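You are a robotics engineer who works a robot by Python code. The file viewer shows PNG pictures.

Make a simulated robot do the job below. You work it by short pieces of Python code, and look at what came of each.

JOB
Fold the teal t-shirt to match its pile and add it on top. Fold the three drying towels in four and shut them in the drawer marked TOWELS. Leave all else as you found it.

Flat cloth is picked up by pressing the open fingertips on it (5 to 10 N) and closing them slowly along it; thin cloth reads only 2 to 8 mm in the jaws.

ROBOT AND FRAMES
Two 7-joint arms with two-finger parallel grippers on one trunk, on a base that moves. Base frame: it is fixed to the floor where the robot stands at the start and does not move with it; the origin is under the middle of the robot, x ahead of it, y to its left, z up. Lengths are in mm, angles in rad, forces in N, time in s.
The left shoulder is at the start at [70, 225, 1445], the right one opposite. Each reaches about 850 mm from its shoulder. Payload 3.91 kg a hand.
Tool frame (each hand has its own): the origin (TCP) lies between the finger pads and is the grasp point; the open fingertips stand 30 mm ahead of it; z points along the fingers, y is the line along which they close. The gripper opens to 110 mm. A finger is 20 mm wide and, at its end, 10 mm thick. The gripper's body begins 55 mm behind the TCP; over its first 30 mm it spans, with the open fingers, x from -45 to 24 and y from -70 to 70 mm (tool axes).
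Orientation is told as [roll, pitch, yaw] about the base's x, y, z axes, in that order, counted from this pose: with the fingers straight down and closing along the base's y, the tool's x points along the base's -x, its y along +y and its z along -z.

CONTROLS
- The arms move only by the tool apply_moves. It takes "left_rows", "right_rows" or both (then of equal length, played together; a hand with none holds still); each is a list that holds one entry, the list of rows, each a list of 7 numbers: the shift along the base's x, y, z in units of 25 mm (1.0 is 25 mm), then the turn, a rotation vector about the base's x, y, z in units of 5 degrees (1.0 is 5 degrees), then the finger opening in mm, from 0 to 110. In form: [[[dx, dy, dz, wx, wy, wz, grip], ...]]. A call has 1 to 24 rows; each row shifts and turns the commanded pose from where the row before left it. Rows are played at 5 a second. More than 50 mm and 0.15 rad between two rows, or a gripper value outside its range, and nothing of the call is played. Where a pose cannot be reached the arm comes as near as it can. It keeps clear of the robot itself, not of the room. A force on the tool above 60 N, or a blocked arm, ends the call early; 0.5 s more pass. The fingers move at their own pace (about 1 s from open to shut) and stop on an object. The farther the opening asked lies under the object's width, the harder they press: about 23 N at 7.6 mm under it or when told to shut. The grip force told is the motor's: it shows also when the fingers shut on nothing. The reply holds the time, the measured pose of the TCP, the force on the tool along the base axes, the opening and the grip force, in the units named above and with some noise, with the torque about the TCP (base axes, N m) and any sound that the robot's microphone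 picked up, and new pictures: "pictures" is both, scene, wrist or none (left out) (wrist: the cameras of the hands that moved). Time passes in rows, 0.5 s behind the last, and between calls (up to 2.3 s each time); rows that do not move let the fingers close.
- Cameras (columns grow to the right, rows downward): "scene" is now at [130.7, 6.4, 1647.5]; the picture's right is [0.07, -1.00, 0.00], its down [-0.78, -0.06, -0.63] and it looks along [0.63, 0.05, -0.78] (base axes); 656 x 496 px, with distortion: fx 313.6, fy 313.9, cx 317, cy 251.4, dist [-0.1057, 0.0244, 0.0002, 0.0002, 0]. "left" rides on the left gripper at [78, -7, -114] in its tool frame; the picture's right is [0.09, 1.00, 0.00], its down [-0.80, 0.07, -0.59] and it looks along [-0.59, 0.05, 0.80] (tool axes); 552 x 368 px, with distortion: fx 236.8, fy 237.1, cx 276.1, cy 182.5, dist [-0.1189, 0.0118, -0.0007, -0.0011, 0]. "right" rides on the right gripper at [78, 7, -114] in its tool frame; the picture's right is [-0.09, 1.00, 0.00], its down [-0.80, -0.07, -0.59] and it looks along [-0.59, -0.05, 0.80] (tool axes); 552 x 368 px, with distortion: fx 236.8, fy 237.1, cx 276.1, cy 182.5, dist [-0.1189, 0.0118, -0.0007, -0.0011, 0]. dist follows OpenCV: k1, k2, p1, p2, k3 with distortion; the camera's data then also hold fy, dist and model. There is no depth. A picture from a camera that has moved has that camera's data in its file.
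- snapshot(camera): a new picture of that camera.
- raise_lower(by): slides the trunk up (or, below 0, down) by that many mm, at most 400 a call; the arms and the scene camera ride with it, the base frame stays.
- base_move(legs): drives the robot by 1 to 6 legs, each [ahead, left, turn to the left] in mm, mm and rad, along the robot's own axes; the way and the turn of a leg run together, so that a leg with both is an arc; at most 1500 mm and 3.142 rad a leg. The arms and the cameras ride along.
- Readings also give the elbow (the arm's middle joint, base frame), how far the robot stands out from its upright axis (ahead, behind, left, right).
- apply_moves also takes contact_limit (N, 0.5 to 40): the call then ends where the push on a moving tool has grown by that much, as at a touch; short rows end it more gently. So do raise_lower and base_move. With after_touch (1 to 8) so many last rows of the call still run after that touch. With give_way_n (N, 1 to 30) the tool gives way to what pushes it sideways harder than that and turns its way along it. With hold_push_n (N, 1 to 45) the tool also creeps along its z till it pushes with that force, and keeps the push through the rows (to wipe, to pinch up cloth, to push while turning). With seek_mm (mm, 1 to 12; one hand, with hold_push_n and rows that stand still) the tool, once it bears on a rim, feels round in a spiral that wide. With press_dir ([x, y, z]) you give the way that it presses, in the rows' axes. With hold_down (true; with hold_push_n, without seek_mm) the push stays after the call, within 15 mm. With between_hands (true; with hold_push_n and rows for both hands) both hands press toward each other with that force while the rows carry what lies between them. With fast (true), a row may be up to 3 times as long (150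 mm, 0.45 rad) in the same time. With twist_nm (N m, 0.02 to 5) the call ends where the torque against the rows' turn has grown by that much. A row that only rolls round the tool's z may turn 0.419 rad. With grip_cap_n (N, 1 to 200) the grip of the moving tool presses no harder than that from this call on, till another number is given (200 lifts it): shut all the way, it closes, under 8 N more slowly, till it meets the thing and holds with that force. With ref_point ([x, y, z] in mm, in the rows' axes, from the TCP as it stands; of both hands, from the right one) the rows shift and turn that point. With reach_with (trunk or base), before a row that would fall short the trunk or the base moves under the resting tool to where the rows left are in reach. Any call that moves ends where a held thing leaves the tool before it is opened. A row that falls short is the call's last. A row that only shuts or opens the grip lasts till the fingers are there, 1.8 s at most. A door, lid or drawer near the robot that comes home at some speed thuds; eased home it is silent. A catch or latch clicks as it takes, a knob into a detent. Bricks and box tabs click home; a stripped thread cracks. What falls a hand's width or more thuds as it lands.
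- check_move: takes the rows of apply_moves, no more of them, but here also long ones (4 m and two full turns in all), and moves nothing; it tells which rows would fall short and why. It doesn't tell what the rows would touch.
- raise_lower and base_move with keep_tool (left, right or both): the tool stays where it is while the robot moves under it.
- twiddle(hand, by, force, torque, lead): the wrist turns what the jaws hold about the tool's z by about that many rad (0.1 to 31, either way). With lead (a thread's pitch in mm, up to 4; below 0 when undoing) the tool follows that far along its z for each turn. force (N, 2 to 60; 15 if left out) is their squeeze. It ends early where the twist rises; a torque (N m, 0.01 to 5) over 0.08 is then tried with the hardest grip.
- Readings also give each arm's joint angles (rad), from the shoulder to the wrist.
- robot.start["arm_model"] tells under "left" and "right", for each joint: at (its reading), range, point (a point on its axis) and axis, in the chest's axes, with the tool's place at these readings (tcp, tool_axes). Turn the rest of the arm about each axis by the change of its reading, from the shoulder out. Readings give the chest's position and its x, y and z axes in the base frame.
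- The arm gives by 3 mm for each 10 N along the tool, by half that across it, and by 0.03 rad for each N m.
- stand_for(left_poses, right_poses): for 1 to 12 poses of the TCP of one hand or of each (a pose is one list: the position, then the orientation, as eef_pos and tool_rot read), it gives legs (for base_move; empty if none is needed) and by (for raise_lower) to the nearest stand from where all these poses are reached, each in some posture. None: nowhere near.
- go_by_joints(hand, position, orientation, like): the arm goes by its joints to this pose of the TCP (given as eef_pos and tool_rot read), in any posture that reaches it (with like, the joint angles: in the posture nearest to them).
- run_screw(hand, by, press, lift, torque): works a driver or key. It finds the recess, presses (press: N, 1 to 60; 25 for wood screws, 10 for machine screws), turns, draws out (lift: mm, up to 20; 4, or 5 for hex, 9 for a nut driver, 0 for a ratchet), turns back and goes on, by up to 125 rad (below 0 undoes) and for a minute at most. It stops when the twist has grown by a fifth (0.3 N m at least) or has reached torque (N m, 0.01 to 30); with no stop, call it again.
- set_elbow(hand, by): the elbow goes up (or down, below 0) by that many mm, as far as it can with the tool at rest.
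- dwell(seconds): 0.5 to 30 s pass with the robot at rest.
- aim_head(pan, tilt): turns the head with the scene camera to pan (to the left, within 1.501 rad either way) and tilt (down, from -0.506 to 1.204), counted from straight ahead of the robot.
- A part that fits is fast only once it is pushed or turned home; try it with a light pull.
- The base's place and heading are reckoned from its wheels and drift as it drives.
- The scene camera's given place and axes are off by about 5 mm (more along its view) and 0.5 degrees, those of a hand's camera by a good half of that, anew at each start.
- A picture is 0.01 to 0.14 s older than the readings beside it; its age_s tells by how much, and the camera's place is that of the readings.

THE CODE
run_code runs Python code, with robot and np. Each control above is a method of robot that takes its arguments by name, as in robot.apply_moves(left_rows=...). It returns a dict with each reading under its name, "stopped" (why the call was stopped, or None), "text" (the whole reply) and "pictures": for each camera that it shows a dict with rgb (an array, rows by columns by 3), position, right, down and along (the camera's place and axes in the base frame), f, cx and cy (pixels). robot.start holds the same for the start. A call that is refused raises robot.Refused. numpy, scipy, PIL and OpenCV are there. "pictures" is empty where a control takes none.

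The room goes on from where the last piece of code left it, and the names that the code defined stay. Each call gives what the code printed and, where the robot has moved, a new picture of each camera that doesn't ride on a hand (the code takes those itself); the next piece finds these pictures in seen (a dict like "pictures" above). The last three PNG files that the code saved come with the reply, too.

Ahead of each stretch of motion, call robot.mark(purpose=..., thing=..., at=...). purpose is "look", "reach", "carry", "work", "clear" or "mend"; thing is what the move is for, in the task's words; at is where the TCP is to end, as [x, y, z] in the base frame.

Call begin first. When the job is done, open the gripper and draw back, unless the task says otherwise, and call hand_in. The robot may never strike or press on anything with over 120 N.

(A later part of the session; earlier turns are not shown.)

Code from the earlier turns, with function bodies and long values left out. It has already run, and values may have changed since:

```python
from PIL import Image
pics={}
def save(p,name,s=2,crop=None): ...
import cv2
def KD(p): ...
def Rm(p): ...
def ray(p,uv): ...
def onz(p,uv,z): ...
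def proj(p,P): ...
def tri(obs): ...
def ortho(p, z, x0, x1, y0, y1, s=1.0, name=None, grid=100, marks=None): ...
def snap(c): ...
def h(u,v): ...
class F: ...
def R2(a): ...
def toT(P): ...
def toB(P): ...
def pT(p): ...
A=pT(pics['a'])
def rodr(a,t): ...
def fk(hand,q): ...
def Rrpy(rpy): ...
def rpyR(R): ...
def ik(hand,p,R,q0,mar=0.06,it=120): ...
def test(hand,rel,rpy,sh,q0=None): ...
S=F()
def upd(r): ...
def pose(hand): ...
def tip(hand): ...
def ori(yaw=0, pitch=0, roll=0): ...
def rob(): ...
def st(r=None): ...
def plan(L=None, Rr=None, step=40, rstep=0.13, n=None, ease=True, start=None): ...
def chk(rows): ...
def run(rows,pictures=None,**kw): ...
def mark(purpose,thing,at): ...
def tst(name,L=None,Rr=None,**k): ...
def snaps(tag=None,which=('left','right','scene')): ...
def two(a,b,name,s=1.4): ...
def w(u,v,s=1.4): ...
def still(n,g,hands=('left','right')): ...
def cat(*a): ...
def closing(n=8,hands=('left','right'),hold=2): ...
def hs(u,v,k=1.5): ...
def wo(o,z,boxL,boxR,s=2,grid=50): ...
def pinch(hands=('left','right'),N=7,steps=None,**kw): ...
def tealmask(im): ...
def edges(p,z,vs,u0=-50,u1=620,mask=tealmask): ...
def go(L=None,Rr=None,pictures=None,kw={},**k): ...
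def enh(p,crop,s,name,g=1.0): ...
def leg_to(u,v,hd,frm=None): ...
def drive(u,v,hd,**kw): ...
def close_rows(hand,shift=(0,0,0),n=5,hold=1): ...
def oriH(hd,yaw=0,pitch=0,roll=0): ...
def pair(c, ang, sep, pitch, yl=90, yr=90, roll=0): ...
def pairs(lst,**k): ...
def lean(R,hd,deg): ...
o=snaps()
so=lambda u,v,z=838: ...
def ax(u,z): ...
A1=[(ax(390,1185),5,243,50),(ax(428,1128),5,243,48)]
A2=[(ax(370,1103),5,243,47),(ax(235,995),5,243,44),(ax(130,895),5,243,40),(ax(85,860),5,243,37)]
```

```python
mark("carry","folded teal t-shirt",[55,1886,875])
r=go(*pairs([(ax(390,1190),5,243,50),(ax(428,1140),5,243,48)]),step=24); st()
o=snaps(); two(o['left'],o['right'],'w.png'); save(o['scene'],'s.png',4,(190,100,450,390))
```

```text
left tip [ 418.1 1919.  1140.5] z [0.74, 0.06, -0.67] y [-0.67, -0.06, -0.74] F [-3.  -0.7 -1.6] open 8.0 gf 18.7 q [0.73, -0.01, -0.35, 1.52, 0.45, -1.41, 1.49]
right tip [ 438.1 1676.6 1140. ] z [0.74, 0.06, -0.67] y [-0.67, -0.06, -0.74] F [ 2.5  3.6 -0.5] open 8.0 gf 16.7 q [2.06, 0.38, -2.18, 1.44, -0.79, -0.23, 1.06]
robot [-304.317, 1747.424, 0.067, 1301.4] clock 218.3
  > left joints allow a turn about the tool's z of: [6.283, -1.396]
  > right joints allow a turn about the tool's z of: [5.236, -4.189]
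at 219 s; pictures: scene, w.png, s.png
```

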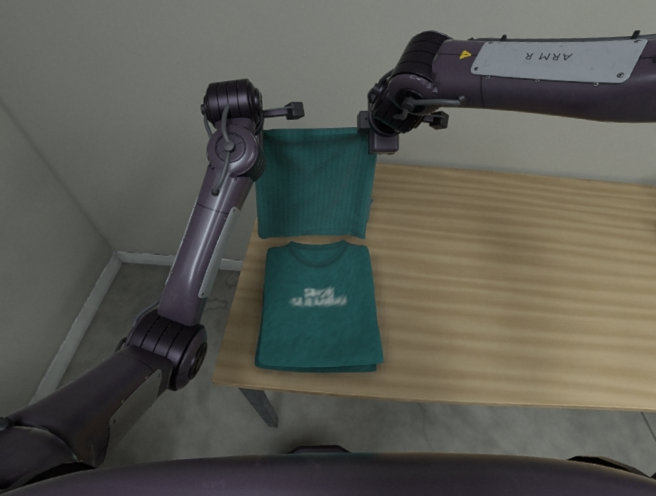

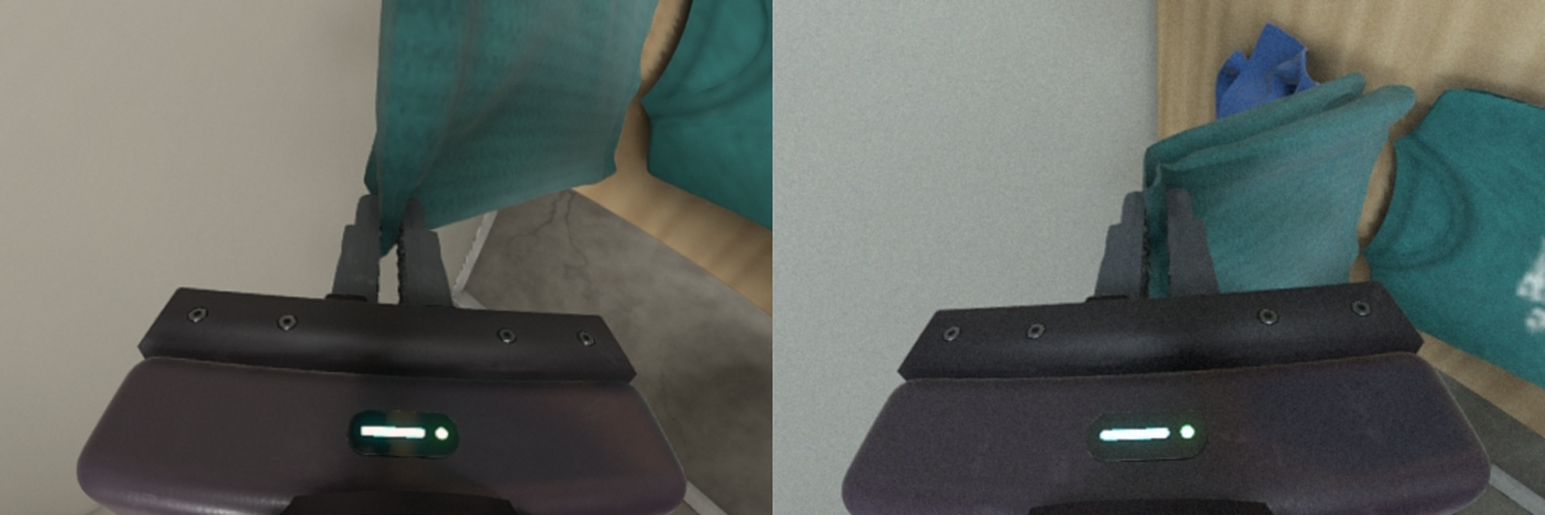

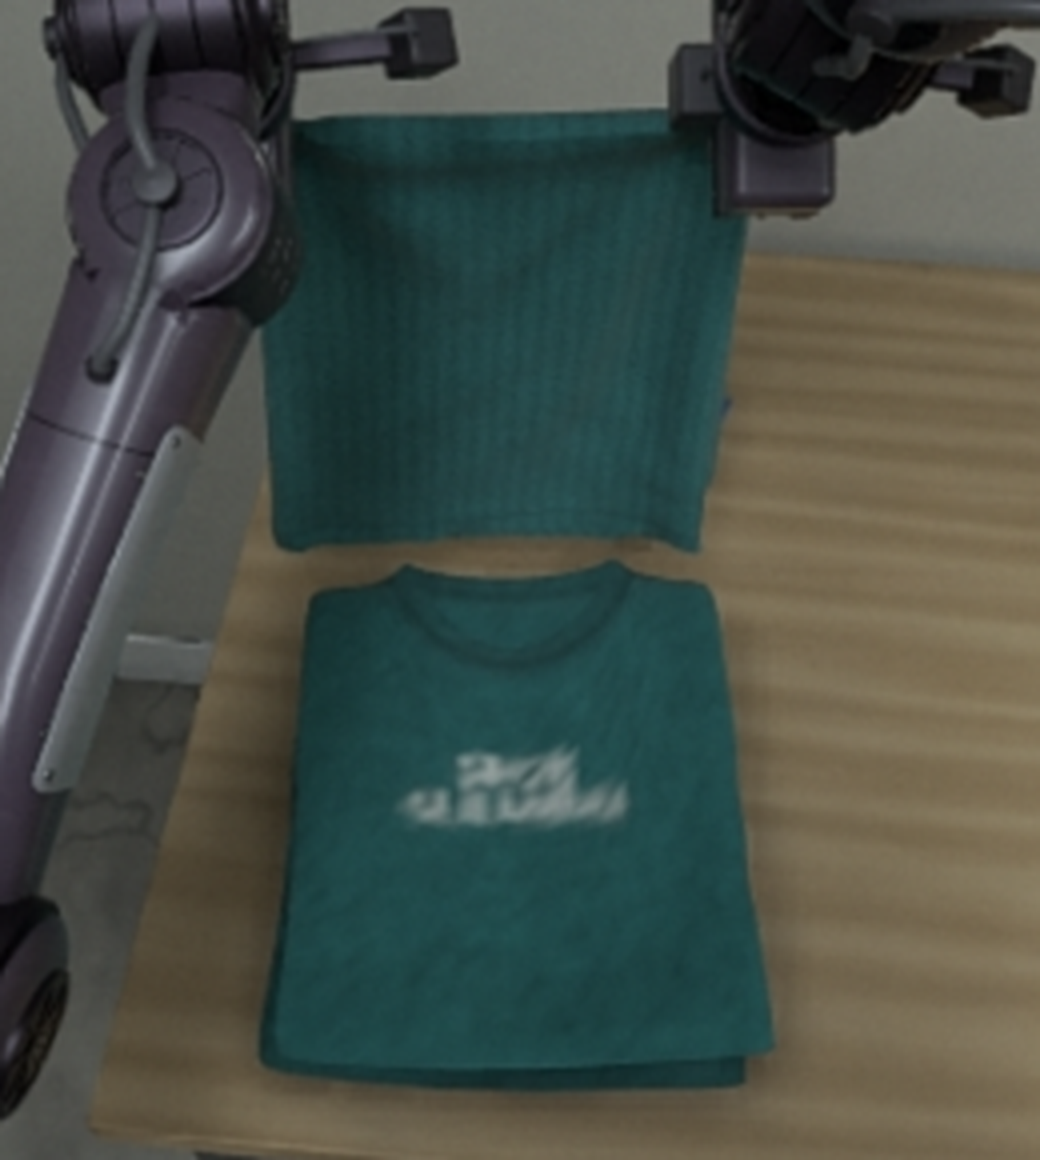

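```python
c4=lambda u,v:(190+(u+.5)/4-.5,100+(v+.5)/4-.5)
print('hem right',tri([(o['scene'],c4(697,550)),(o['right'],w(1414,92))]))
print('hem left',tri([(o['scene'],c4(285,548)),(o['left'],w(614,172))]))
print('pile collar R',tri([(o['scene'],c4(613,561)),(o['right'],w(1393,140))]))
print('pile collar L',tri([(o['scene'],c4(406,565)),(o['left'],w(641,100))]))
print('pile sh R',tri([(o['scene'],c4(708,585)),(o['right'],w(1446,90))]))
print('pile sh L',tri([(o['scene'],c4(311,597)),(o['left'],w(649,170))]))
```

```text
hem right (array([ 404.9, 1659.4,  844. ]), [array([0.1, 0.1]), array([-0.3,  0.2])])
hem left (array([ 379.7, 1940.1,  854.3]), [array([0.9, 0.2]), array([-0.9,  1.6])])
pile collar R (array([ 414.1, 1716.6,  817.5]), [array([-0., -0.]), array([ 0.1, -0.1])])
pile collar L (array([ 394.1, 1865.2,  825.4]), [array([-0.9,  0. ]), array([ 0.6, -1.7])])
pile sh R (array([ 379.1, 1651.8,  837.7]), [array([0.2, 0.1]), array([-0.3,  0.3])])
pile sh L (array([ 352.5, 1923.3,  836.9]), [array([-0.4, -0.1]), array([ 0.4, -0.6])])
at 219 s; pictures: none, as the robot has not moved
```

```python
def ax(u,z): return [u,1762+(u-50)*np.tan(np.radians(4.6)),z]
r=go(*pairs([(ax(405,1117),5,243,47),(ax(345,1085),5,243,46),(ax(235,998),5,243,44),(ax(135,900),5,243,40),(ax(92,864),5,243,37)]),step=24); st()
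o=snaps(); two(o['left'],o['right'],'w.png'); ortho(o['scene'],852,-50,520,1520,2040,1.9,'o.png',grid=50)
```

```text
left tip [  80.1 1887.1  864.2] z [0.6, 0.06, -0.8] y [-0.8, -0.07, -0.6] F [1.4 0.6 0.5] open 8.0 gf 19.0 q [-0.03, 0.64, -1.09, 2.15, 0.98, -1.15, 1.83]
right tip [ 102.4 1644.8  864.1] z [0.6, 0.05, -0.8] y [-0.8, -0.07, -0.6] F [1.7 3.7 1. ] open 8.0 gf 17.0 q [1.47, 0.61, -2.27, 2.17, -0.74, -1.1, 1.25]
robot [-304.317, 1747.424, 0.067, 1301.5] clock 224.1
  > left joints allow a turn about the tool's z of: [6.283, -1.92]
  > right joints allow a turn about the tool's z of: [5.061, -4.712]
at 224 s; pictures: scene, w.png, o.png
```

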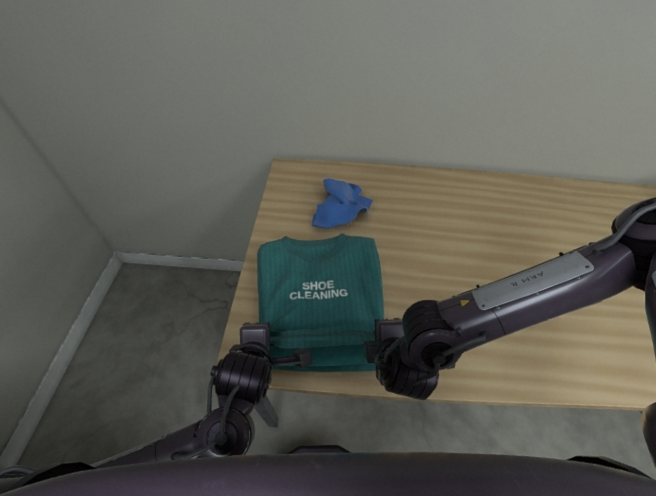

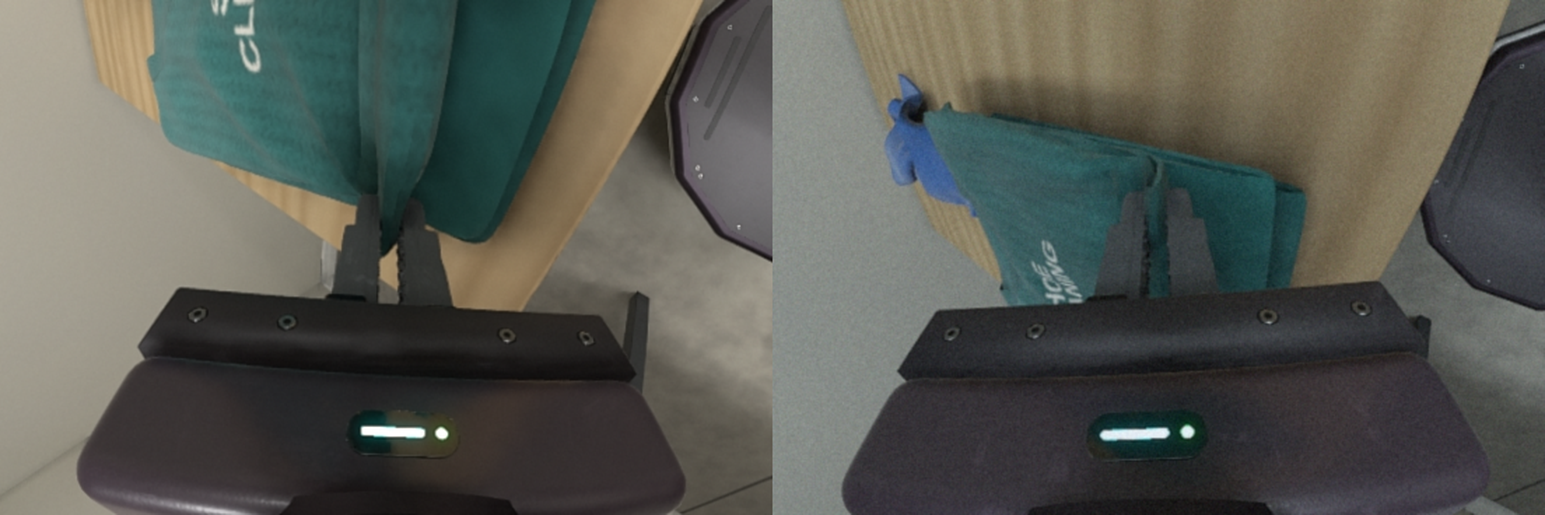

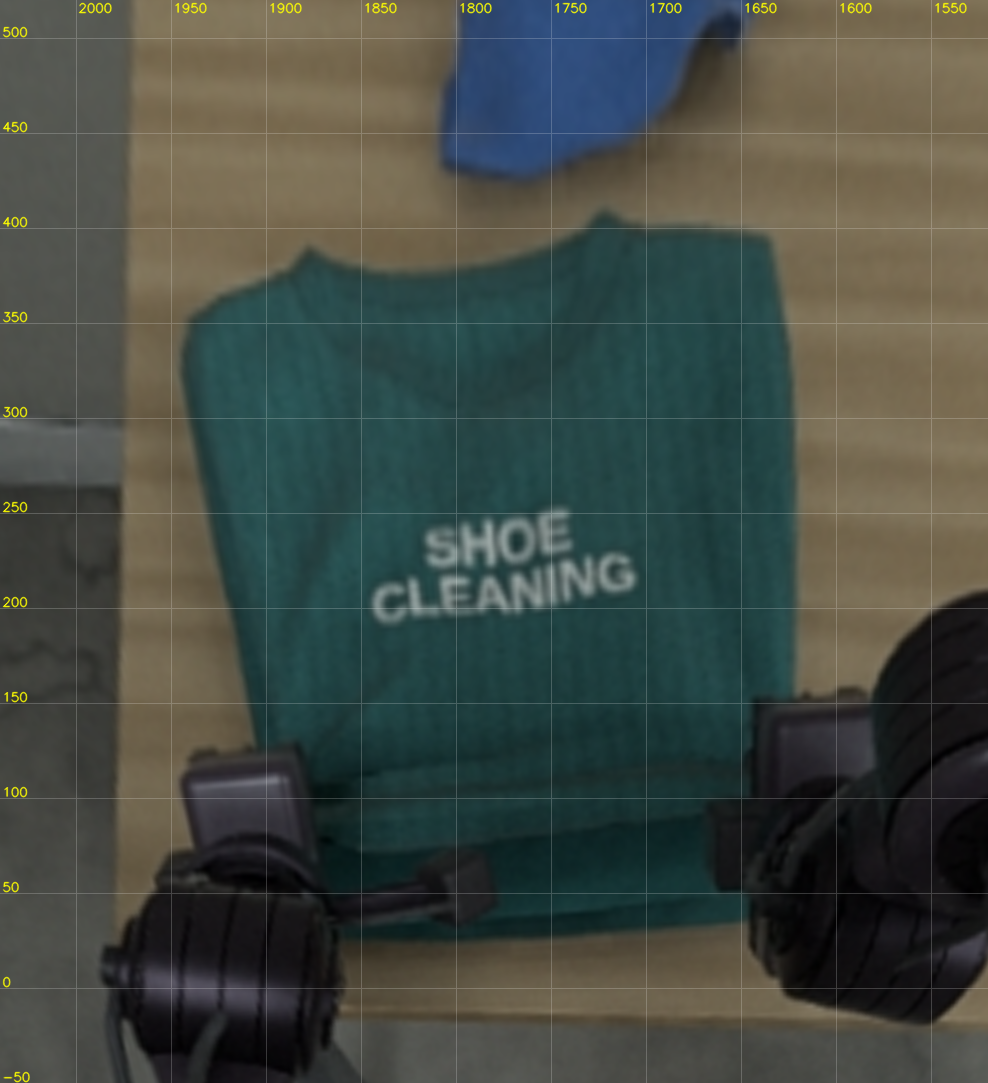

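```python
so=lambda u,v,z=852: proj(o['scene'],[u,v,z])
print('sh L',tri([(o['scene'],so(348,1942)),(o['left'],w(169,144))]))
print('collar L',tri([(o['scene'],so(390,1877)),(o['left'],w(149,57))]))
print('sh R',tri([(o['scene'],so(396,1636)),(o['right'],w(926,113))]))
print('print C',tri([(o['scene'],so(201,1842)),(o['left'],w(251,72))]))
print('print G',tri([(o['scene'],so(218,1707)),(o['right'],w(1049,242))]))
```

```text
sh L (array([ 340.2, 1940.8,  860.9]), [array([-0.5,  0.2]), array([-0.5, -1.1])])
collar L (array([ 398.4, 1876.2,  842.7]), [array([ 0.9, -0. ]), array([0.3, 2. ])])
sh R (array([ 392.7, 1636.4,  856.1]), [array([ 0.1, -0.1]), array([0.2, 0.2])])
print C (array([ 195.3, 1845.1,  860. ]), [array([-1.8,  0.3]), array([-1. , -5.5])])
print G (array([ 208.8, 1708.6,  865.5]), [array([-0.3,  0.4]), array([-1. , -0.5])])
at 224 s; pictures: none, as the robot has not moved
```

```python
r=go(*pairs([(ax(77,851),5,243,35)]),step=10); st()
mark("clear","folded teal t-shirt",[30,1900,950])
r=run({'left_rows':[[0,0,0,0,0,0,32.]],'right_rows':[[0,0,0,0,0,0,32.]]})
o=snaps(which=('left','right')); two(o['left'],o['right'],'w0.png')
r=go(*pairs([(ax(55,862),5,275,35),(ax(45,885),5,330,35),(ax(90,935),5,420,32)]),step=22); st()
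o=snaps(); two(o['left'],o['right'],'w.png'); ortho(o['scene'],856,-50,520,1520,2040,1.9,'o.png',grid=50)
```

```text
left tip [  68.6 1885.   852.7] z [0.58, 0.05, -0.81] y [-0.81, -0.07, -0.59] F [2.9 0.4 5.2] open 8.7 gf 20.7 q [-0.07, 0.64, -1.08, 2.14, 0.94, -1.12, 1.86]
right tip [  87.6 1643.4  852.3] z [0.58, 0.05, -0.81] y [-0.81, -0.07, -0.58] F [4.7 4.  3.5] open 8.0 gf 17.7 q [1.47, 0.59, -2.32, 2.17, -0.69, -1.11, 1.25]
robot [-304.317, 1747.424, 0.067, 1301.7] clock 225.4
  > left joints allow a turn about the tool's z of: [6.283, -1.92]
  > right joints allow a turn about the tool's z of: [5.061, -4.712]
left tip [  68.9 1973.2  932.1] z [0.52, 0.05, -0.85] y [-0.85, -0.07, -0.53] F [-2.6 -1.3 -2.7] open 32.3 gf 0.1 q [-0.55, 0.33, -0.17, 2.44, 0.1, -1.31, 1.87]
right tip [ 108.3 1555.2  934.7] z [0.53, 0.05, -0.85] y [-0.84, -0.07, -0.53] F [ 1.1  2.  -0.5] open 31.9 gf 0.1 q [1.72, 1.18, -2.27, 2.4, -0.76, -0.83, 0.88]
robot [-304.415, 1747.442, 0.067, 1301.1] clock 234.5
  > left joints allow a turn about the tool's z of: [6.283, -2.269]
  > right joints allow a turn about the tool's z of: [2.094, -4.014]
at 235 s; pictures: scene, w0.png, w.png, o.png
```

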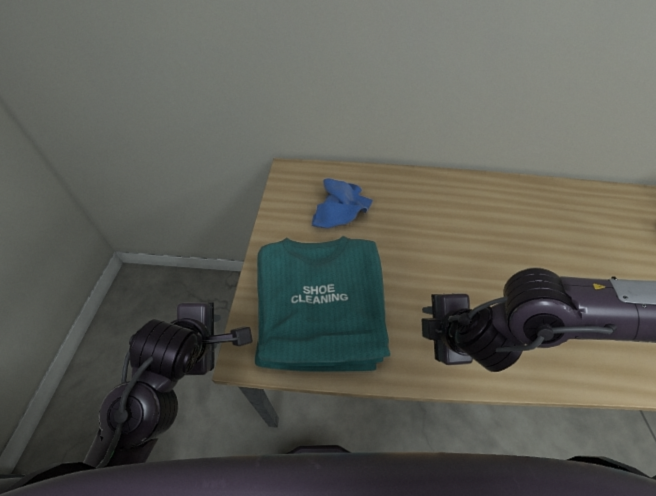

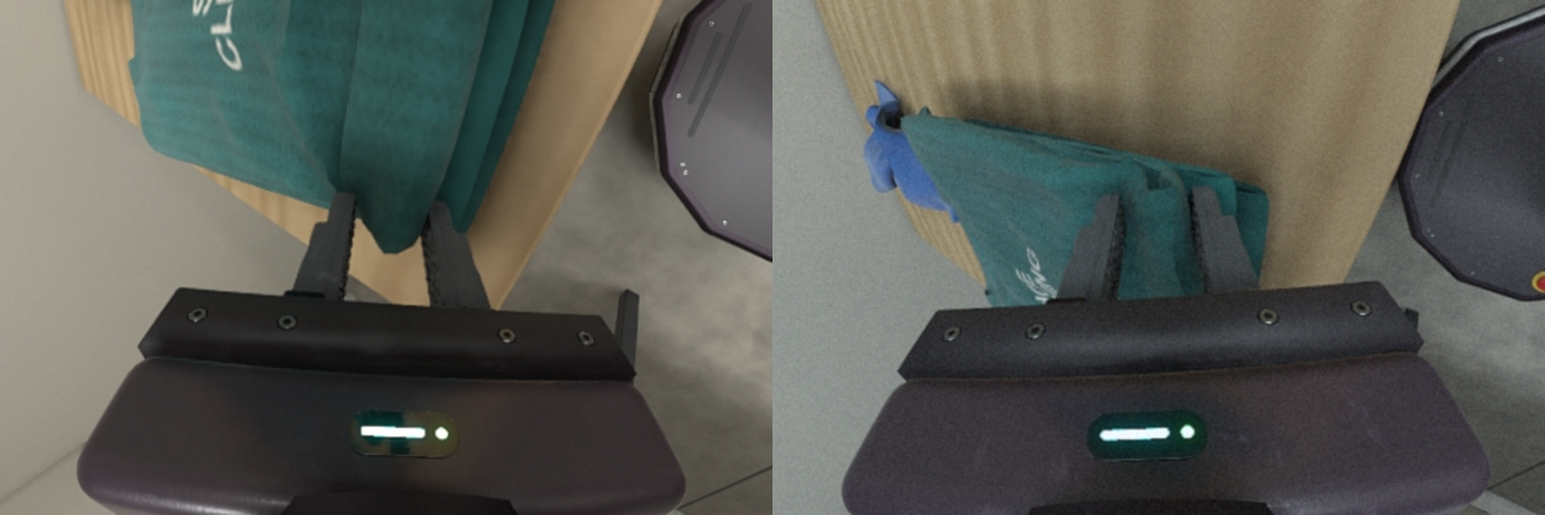

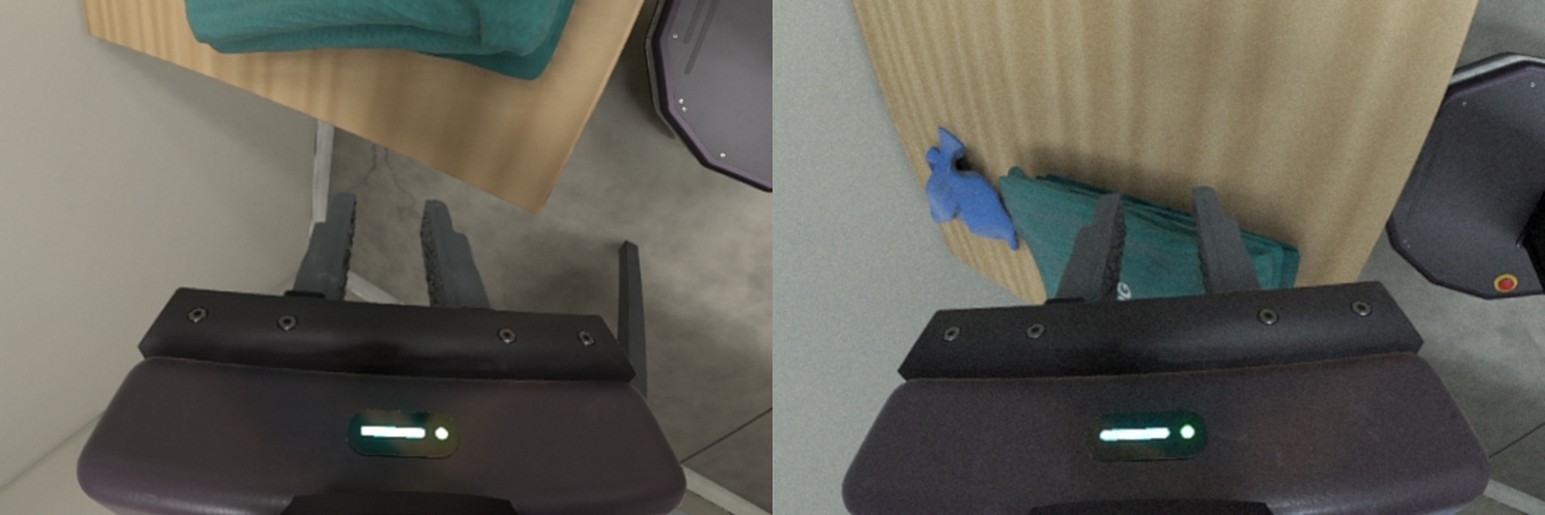

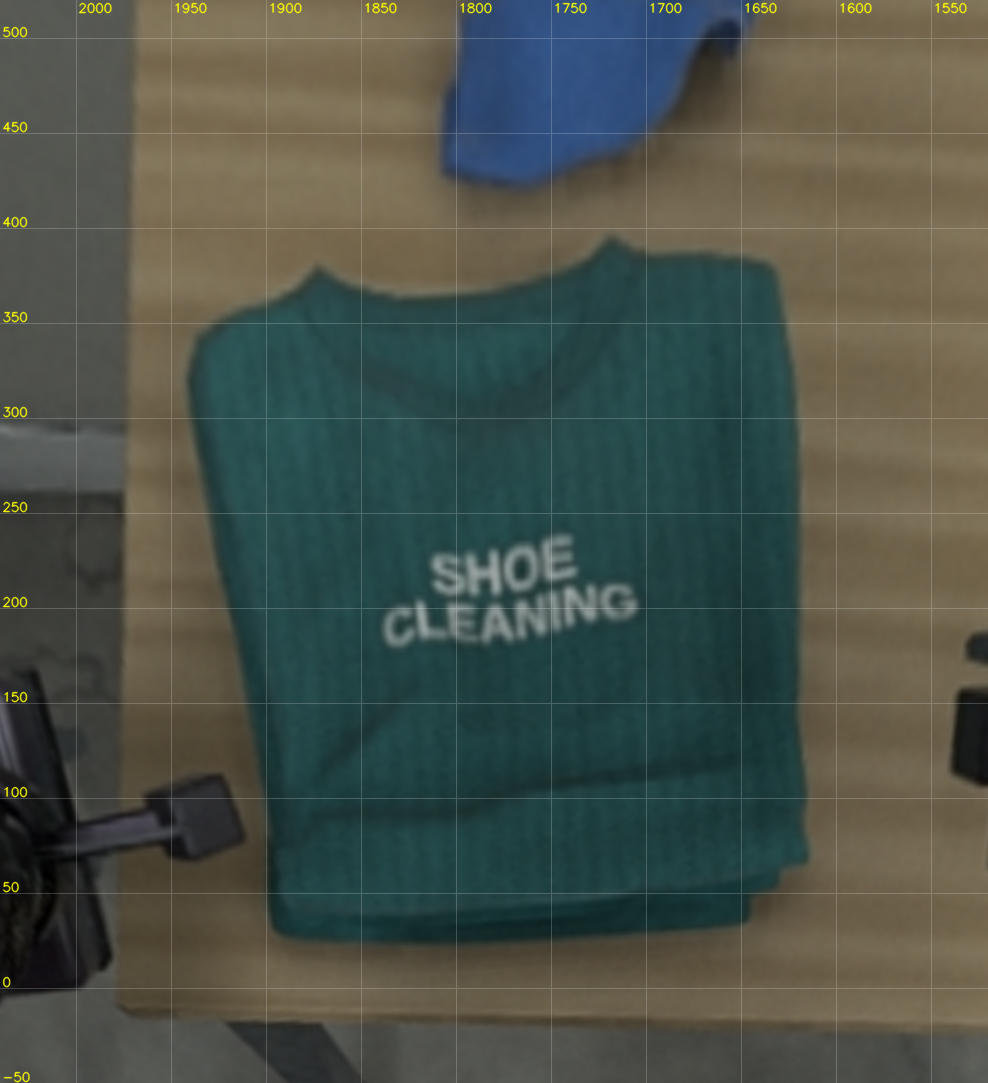

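```python
pics['pile']=o
def zoomP(p,P,rad,size=520,g=0.9,ticks=True):
    uv=proj(p,P); d=np.linalg.norm(np.array(P)-p['position']); rr=int(rad*p['f']/d)
    crop=(int(uv[0])-rr,int(uv[1])-rr,int(uv[0])+rr,int(uv[1])+rr); s=size/(2*rr)
    im=np.array(Image.fromarray(p['rgb']).crop(crop).resize((size,size),Image.LANCZOS)).astype(float)
    lo,hi=np.percentile(im,0.5),np.percentile(im,99.7); im=(np.clip((im-lo)/(hi-lo),0,1)**g*255).astype(np.uint8).copy()
    stp=10 if s>4 else (20 if s>2 else 40)
    for u in range((crop[0]//stp+1)*stp,crop[2],stp):
        x=int((u+.5-crop[0])*s); cv2.line(im,(x,0),(x,6),(255,255,0),1); cv2.putText(im,str(u),(x-12,18),0,0.38,(255,255,0),1,cv2.LINE_AA)
    for v in range((crop[1]//stp+1)*stp,crop[3],stp):
        y=int((v+.5-crop[1])*s); cv2.line(im,(0,y),(6,y),(255,255,0),1); cv2.putText(im,str(v),(8,y+4),0,0.38,(255,255,0),1,cv2.LINE_AA)
    return im
def sheet(ims,name,cols=3):
    while len(ims)%cols: ims.append(np.zeros_like(ims[0]))
    Image.fromarray(np.vstack([np.hstack(ims[i:i+cols]) for i in range(0,len(ims),cols)])).save(name)
B=[570,1760,820]; C=[490,590,820]; Rd=[180,590,820]
sheet([zoomP(o['scene'],B,170),zoomP(A,B,170),zoomP(pics['c']['left'],B,170),zoomP(A,C,170),zoomP(A,Rd,170),zoomP(pT(pics['s0']),Rd,170)],'c.png')
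```

```text
at 235 s; pictures: c.png
```

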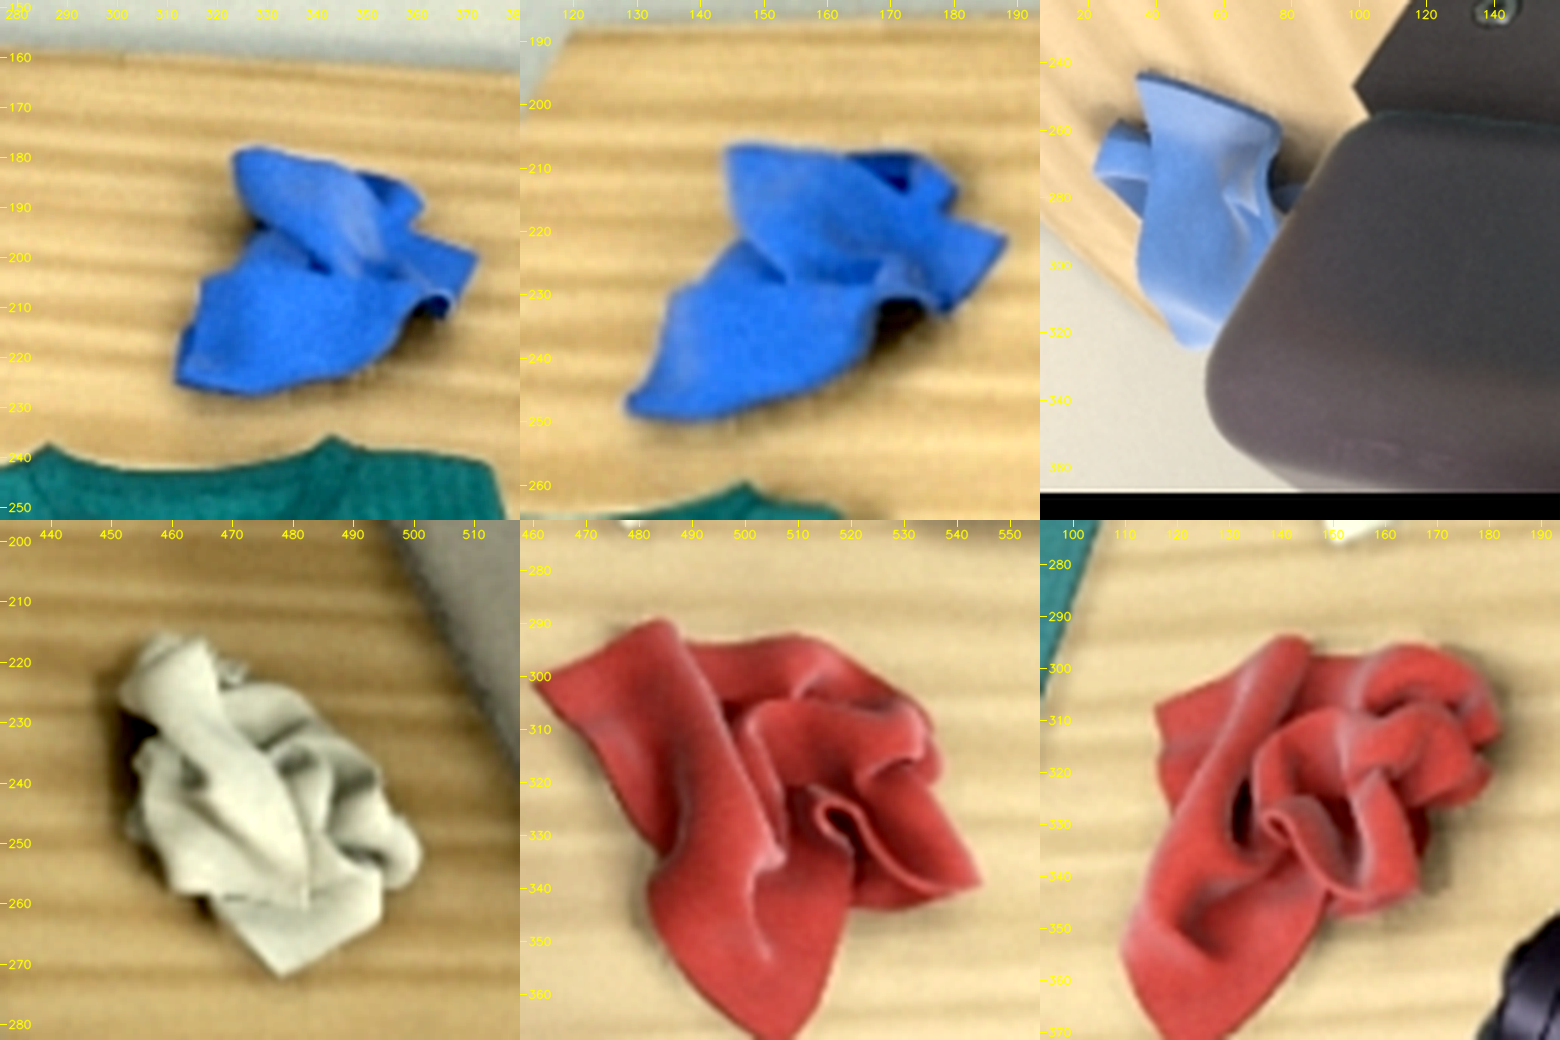

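```python
print('near-left',tri([(o['scene'],(312,225)),(A,(128,248))]))
print('right',tri([(o['scene'],(372,200)),(A,(188,221)),(pics['c']['left'],(35,243))]))
print('arch foot',tri([(o['scene'],(366,212)),(A,(178,232))]))
print('far-left',tri([(o['scene'],(323.5,179)),(A,(144,207))]))
mark("reach","blue drying towel",[485,1822,835])
r=drive(-190,1715,np.radians(4))
rows=tst('hover',[([300,1900,990],ori(90,25),36),([475,1822,1000],ori(90,10),36)],[([380,1580,1000],ori(35,35),36),([590,1655,1000],ori(-15,32),36)],step=40)
```

```text
near-left (array([ 453.3, 1808.1,  832.4]), [array([-0. , -0.4]), array([0. , 0.4])])
right (array([ 590.8, 1626.9,  815.5]), [array([-1. , -0.1]), array([1.4, 1.1]), array([-1.9,  2.8])])
arch foot (array([ 524.9, 1647.5,  828.8]), [array([-0.1, -1.1]), array([0.1, 1. ])])
far-left (array([ 607.9, 1782.9,  879. ]), [array([-0. , -0.3]), array([0. , 0.2])])
left tip [ 183.4 1941.   932.1] z [0.52, 0.05, -0.85] y [-0.85, -0.08, -0.53] F [-1.7 -0.3 -1.3] open 32.3 gf 0.0 q [-0.55, 0.34, -0.18, 2.44, 0.1, -1.31, 1.87]
right tip [ 223.2 1523.2  934.3] z [0.53, 0.05, -0.85] y [-0.84, -0.08, -0.53] F [ 1.5  2.7 -1.2] open 31.9 gf 0.0 q [1.72, 1.18, -2.27, 2.4, -0.75, -0.83, 0.88]
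robot [-190.046, 1714.86, 0.068, 1301.1] clock 236.4
hover 16 every row is in reach
at 236 s; pictures: scene
```

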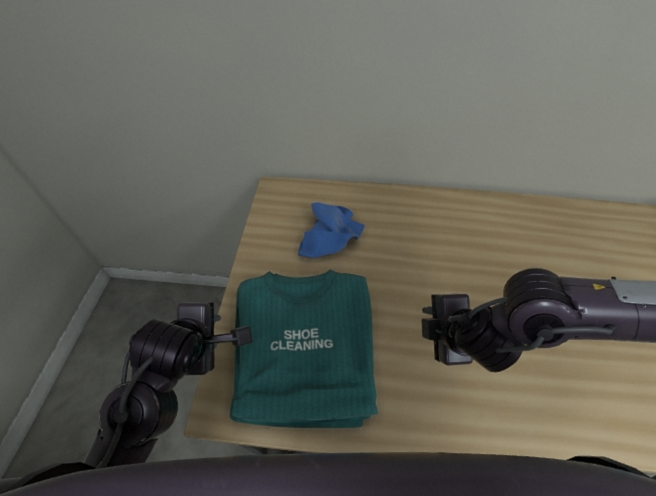

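```python
r=go([([300,1880,995],ori(90,25),40),([458,1797,1005],ori(90,12),40)],[([380,1560,1000],ori(35,35),40),([570,1636,1000],ori(-15,30),40)],step=40)
r=upd(robot.raise_lower(by=-120)); st(); print(toT(S.last['right_elbow']),toT(S.last['left_elbow']))
o=snaps(); two(o['left'],o['right'],'w.png'); pics['b1']=o
sheet([zoomP(o['left'],[490,1780,825],110,700),zoomP(o['right'],[570,1660,820],110,700)],'c.png',2)
```

```text
left tip [ 458.  1798.3  884.8] z [0.21, 0.0, -0.98] y [-0.98, 0.0, -0.21] F [ 1. -1. -1.] open 39.1 gf 0.1 q [0.74, -0.18, -0.29, 1.22, 0.01, -1.77, 1.84]
right tip [ 570.2 1636.6  880.6] z [0.5, -0.0, -0.87] y [0.22, 0.97, 0.13] F [ 2.5  1.7 -0.1] open 39.1 gf 0.0 q [1.55, 0.23, -1.69, 0.83, -1.04, -0.26, 2.46]
robot [-190.145, 1714.878, 0.068, 1181.9] clock 242.6
[ 192.7 1462.7 1173. ] [  81.  1895.4  979. ]
at 243 s; pictures: scene, w.png, c.png
```

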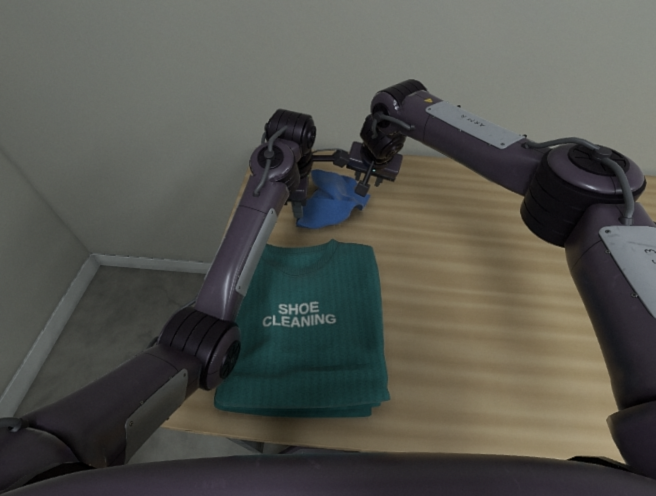

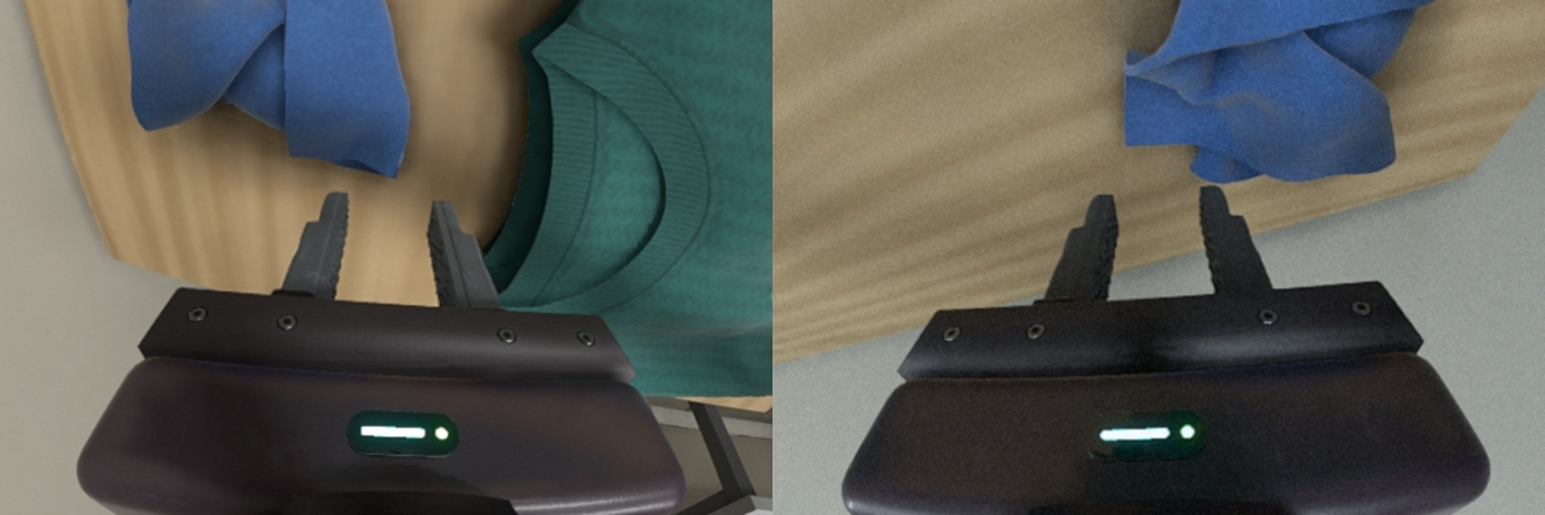

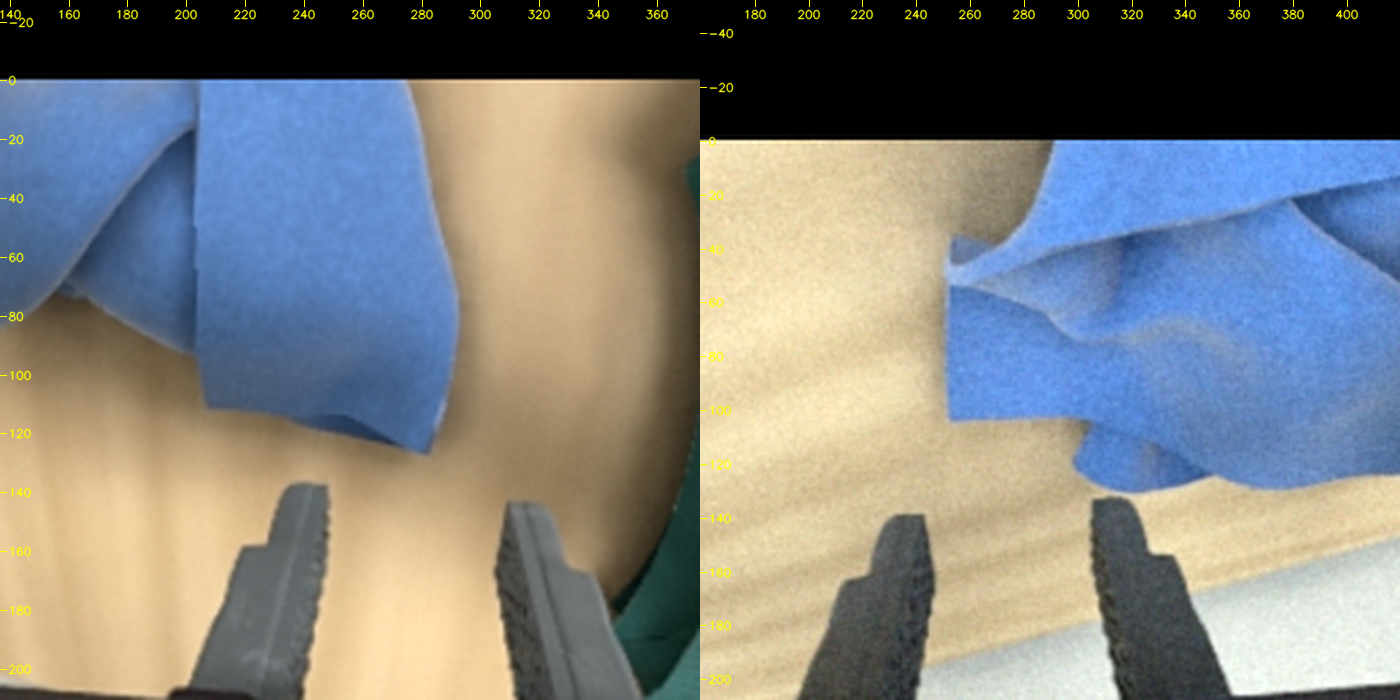

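```python
P0=pics['pile']['scene']
print('left corner',tri([(o['left'],(207,111)),(P0,(317,204)),(A,(135,230))]))
print('fold pt',tri([(o['left'],(283,127)),(P0,(312,225)),(A,(128,248))]))
print('edge mid',tri([(o['left'],(203,15)),(o['right'],(380,22))]))
print('right corner',tri([(o['right'],(252,103)),(P0,(372,200)),(A,(188,221))]))
print('right fold',tri([(o['right'],(253,36)),(P0,(366,212))]))
print('top corner',tri([(o['right'],w(1395,160)),(o['left'],w(147,131))]))
sheet([zoomP(o['scene'],[540,1730,820],140,700),zoomP(P0,[540,1730,820],140,700)],'c.png',2)
```

```text
left corner (array([ 524.4, 1797.2,  849. ]), [array([2.1, 4.2]), array([ 0.2, -0.1]), array([ 0.9, -0.2])])
fold pt (array([ 461.2, 1810.1,  824.5]), [array([2.3, 2.8]), array([-0.5, -0.6]), array([ 1.3, -0. ])])
edge mid (array([ 530.8, 1721.7,  840. ]), [array([-1.6, -0.9]), array([ 0.7, -2.3])])
right corner (array([ 578. , 1624.9,  827.7]), [array([2.9, 3.8]), array([ 0.4, -0.3]), array([0. , 1.3])])
right fold (array([ 519.2, 1647.3,  829.4]), [array([ 0.4, -0.1]), array([0.1, 0. ])])
top corner (array([ 633.1, 1786.6,  852.9]), [array([ 1.7, -2.9]), array([-3.1, -1.6])])
at 243 s; pictures: c.png
```

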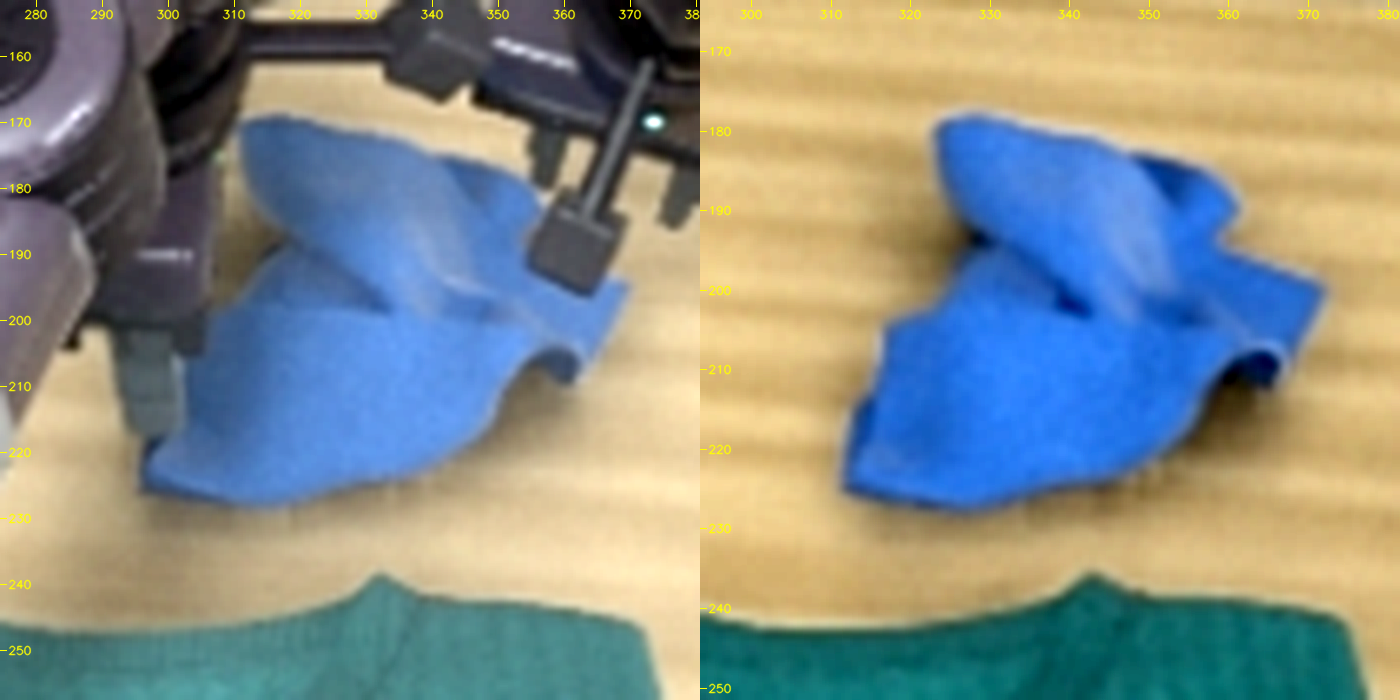

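```python
mark("reach","blue drying towel",[560,1646,832])
r=go([([400,1830,935],ori(90,25),40)],[([570,1643,850],oriH(-18,0,30,2),36)],step=30); st()
o=snaps(which=('right',)); b=pics['b1']
sheet([zoomP(o['right'],[570,1650,820],80,800)],'c.png',1)
```

```text
left tip [ 399.8 1829.5  935.5] z [0.42, -0.0, -0.91] y [-0.91, -0.0, -0.42] F [-1.   0.2 -1.4] open 39.1 gf 0.1 q [0.5, -0.05, -0.35, 1.76, 0.01, -1.83, 1.85]
right tip [ 569.4 1642.8  849.2] z [0.48, -0.13, -0.87] y [0.31, 0.95, 0.03] F [0.4 2.8 0.4] open 36.1 gf 0.1 q [1.5, 0.06, -1.73, 0.62, -1.07, -0.32, 2.49]
robot [-190.145, 1714.878, 0.068, 1181.9] clock 244.5
  > left joints allow a turn about the tool's z of: [1.396, -1.92]
  > right joints allow a turn about the tool's z of: [3.142, -6.109]
at 245 s; pictures: scene, c.png
```

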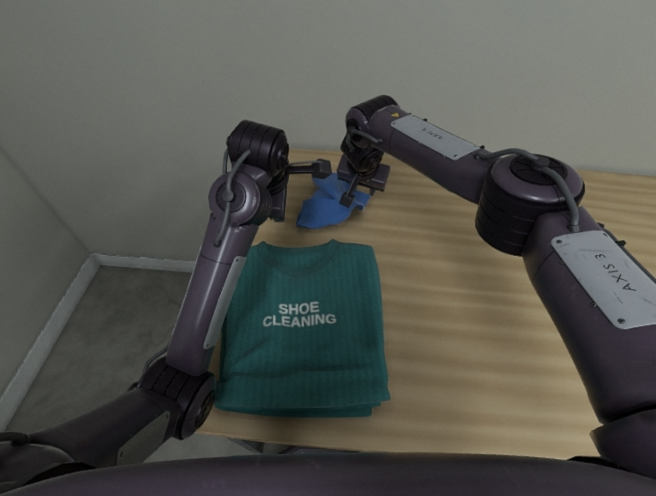

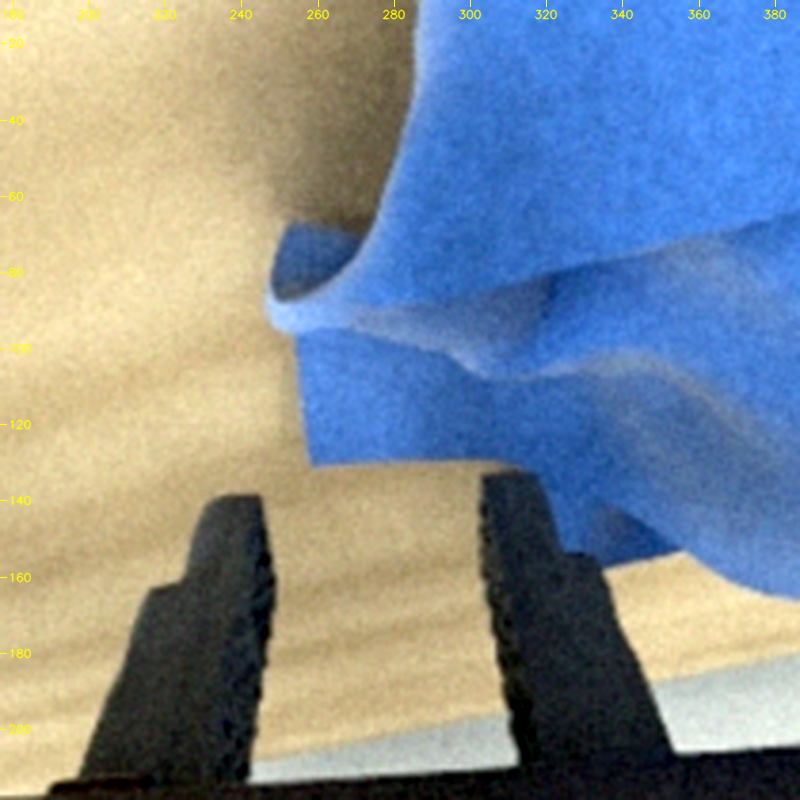

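```python
print('A',tri([(b['right'],(252,103)),(o['right'],(258,131))]))
print('A+',tri([(b['right'],(252,103)),(o['right'],(258,131)),(b['scene'],(369.5,194.5))]))
print('foot',tri([(b['right'],(253,36)),(o['right'],(253,67))]))
print('arch',tri([(b['right'],(250,48)),(o['right'],(247,88))]))
for z in(803,815): print(onz(o['right'],[(258,131),(254,98),(303,129)],z))
```

```text
A (array([ 591.2, 1619.7,  809.9]), [array([0.5, 0.4]), array([-0.5, -0.4])])
A+ (array([ 587.4, 1621.7,  815.8]), [array([1.8, 1.8]), array([-0.1,  2.3]), array([0.1, 1.4])])
foot (array([ 536.2, 1643.9,  801.9]), [array([0.2, 0.2]), array([-0.2, -0.2])])
arch (array([ 528.5, 1642.3,  827. ]), [array([1.2, 1. ]), array([-1.3, -1. ])])
[[ 600.4 1616.   803. ]
 [ 561.4 1631.9  803. ]
 [ 617.5 1654.   803. ]]
[[ 585.6 1622.7  815. ]
 [ 550.1 1637.2  815. ]
 [ 601.1 1657.3  815. ]]
at 245 s; pictures: none, as the robot has not moved
```

```python
r=go(None,[([578,1638,825],oriH(-22,0,35,2),38),([583,1636,809],oriH(-22,0,36,2),38)],step=15)
r=run(still(4,None,('right',)),hold_push_n=5,press_dir=[0,0,-1]); st()
o=snaps(which=('right',)); i0=zoomP(o['right'],tip('right'),70,700)
mark("work","blue drying towel",[560,1646,832])
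r=run(close_rows('right',(5,12,0),n=4)); st()
o=snaps(which=('right',)); sheet([i0,zoomP(o['right'],tip('right'),70,700)],'c.png',2)
```

```text
left tip [ 399.4 1829.7  935.5] z [0.42, -0.0, -0.91] y [-0.91, -0.0, -0.42] F [-0.9 -0.5 -2.1] open 39.1 gf 0.2 q [0.5, -0.05, -0.35, 1.76, 0.01, -1.83, 1.85]
right tip [ 583.3 1636.   808.1] z [0.56, -0.19, -0.8] y [0.37, 0.93, 0.04] F [1.  2.3 5. ] open 39.1 gf 0.0 q [1.4, 0.0, -1.78, 0.52, -0.92, -0.42, 2.51]
robot [-190.145, 1714.878, 0.068, 1182.0] clock 246.8
  > right joints allow a turn about the tool's z of: [2.967, -6.109]
left tip [ 398.8 1829.7  935.2] z [0.42, -0.0, -0.91] y [-0.91, -0.0, -0.42] F [-1.   0.1 -1.1] open 39.1 gf 0.1 q [0.5, -0.05, -0.35, 1.76, 0.01, -1.83, 1.85]
right tip [ 588.8 1646.5  808.6] z [0.56, -0.2, -0.8] y [0.38, 0.92, 0.03] F [-0.6  0.1  6.5] open 4.2 gf 12.6 q [1.38, -0.11, -1.76, 0.32, -0.9, -0.38, 2.43]
robot [-190.163, 1714.78, 0.066, 1182.0] clock 248.5
  > right joints allow a turn about the tool's z of: [2.793, -5.934]
at 249 s; pictures: scene, c.png
```

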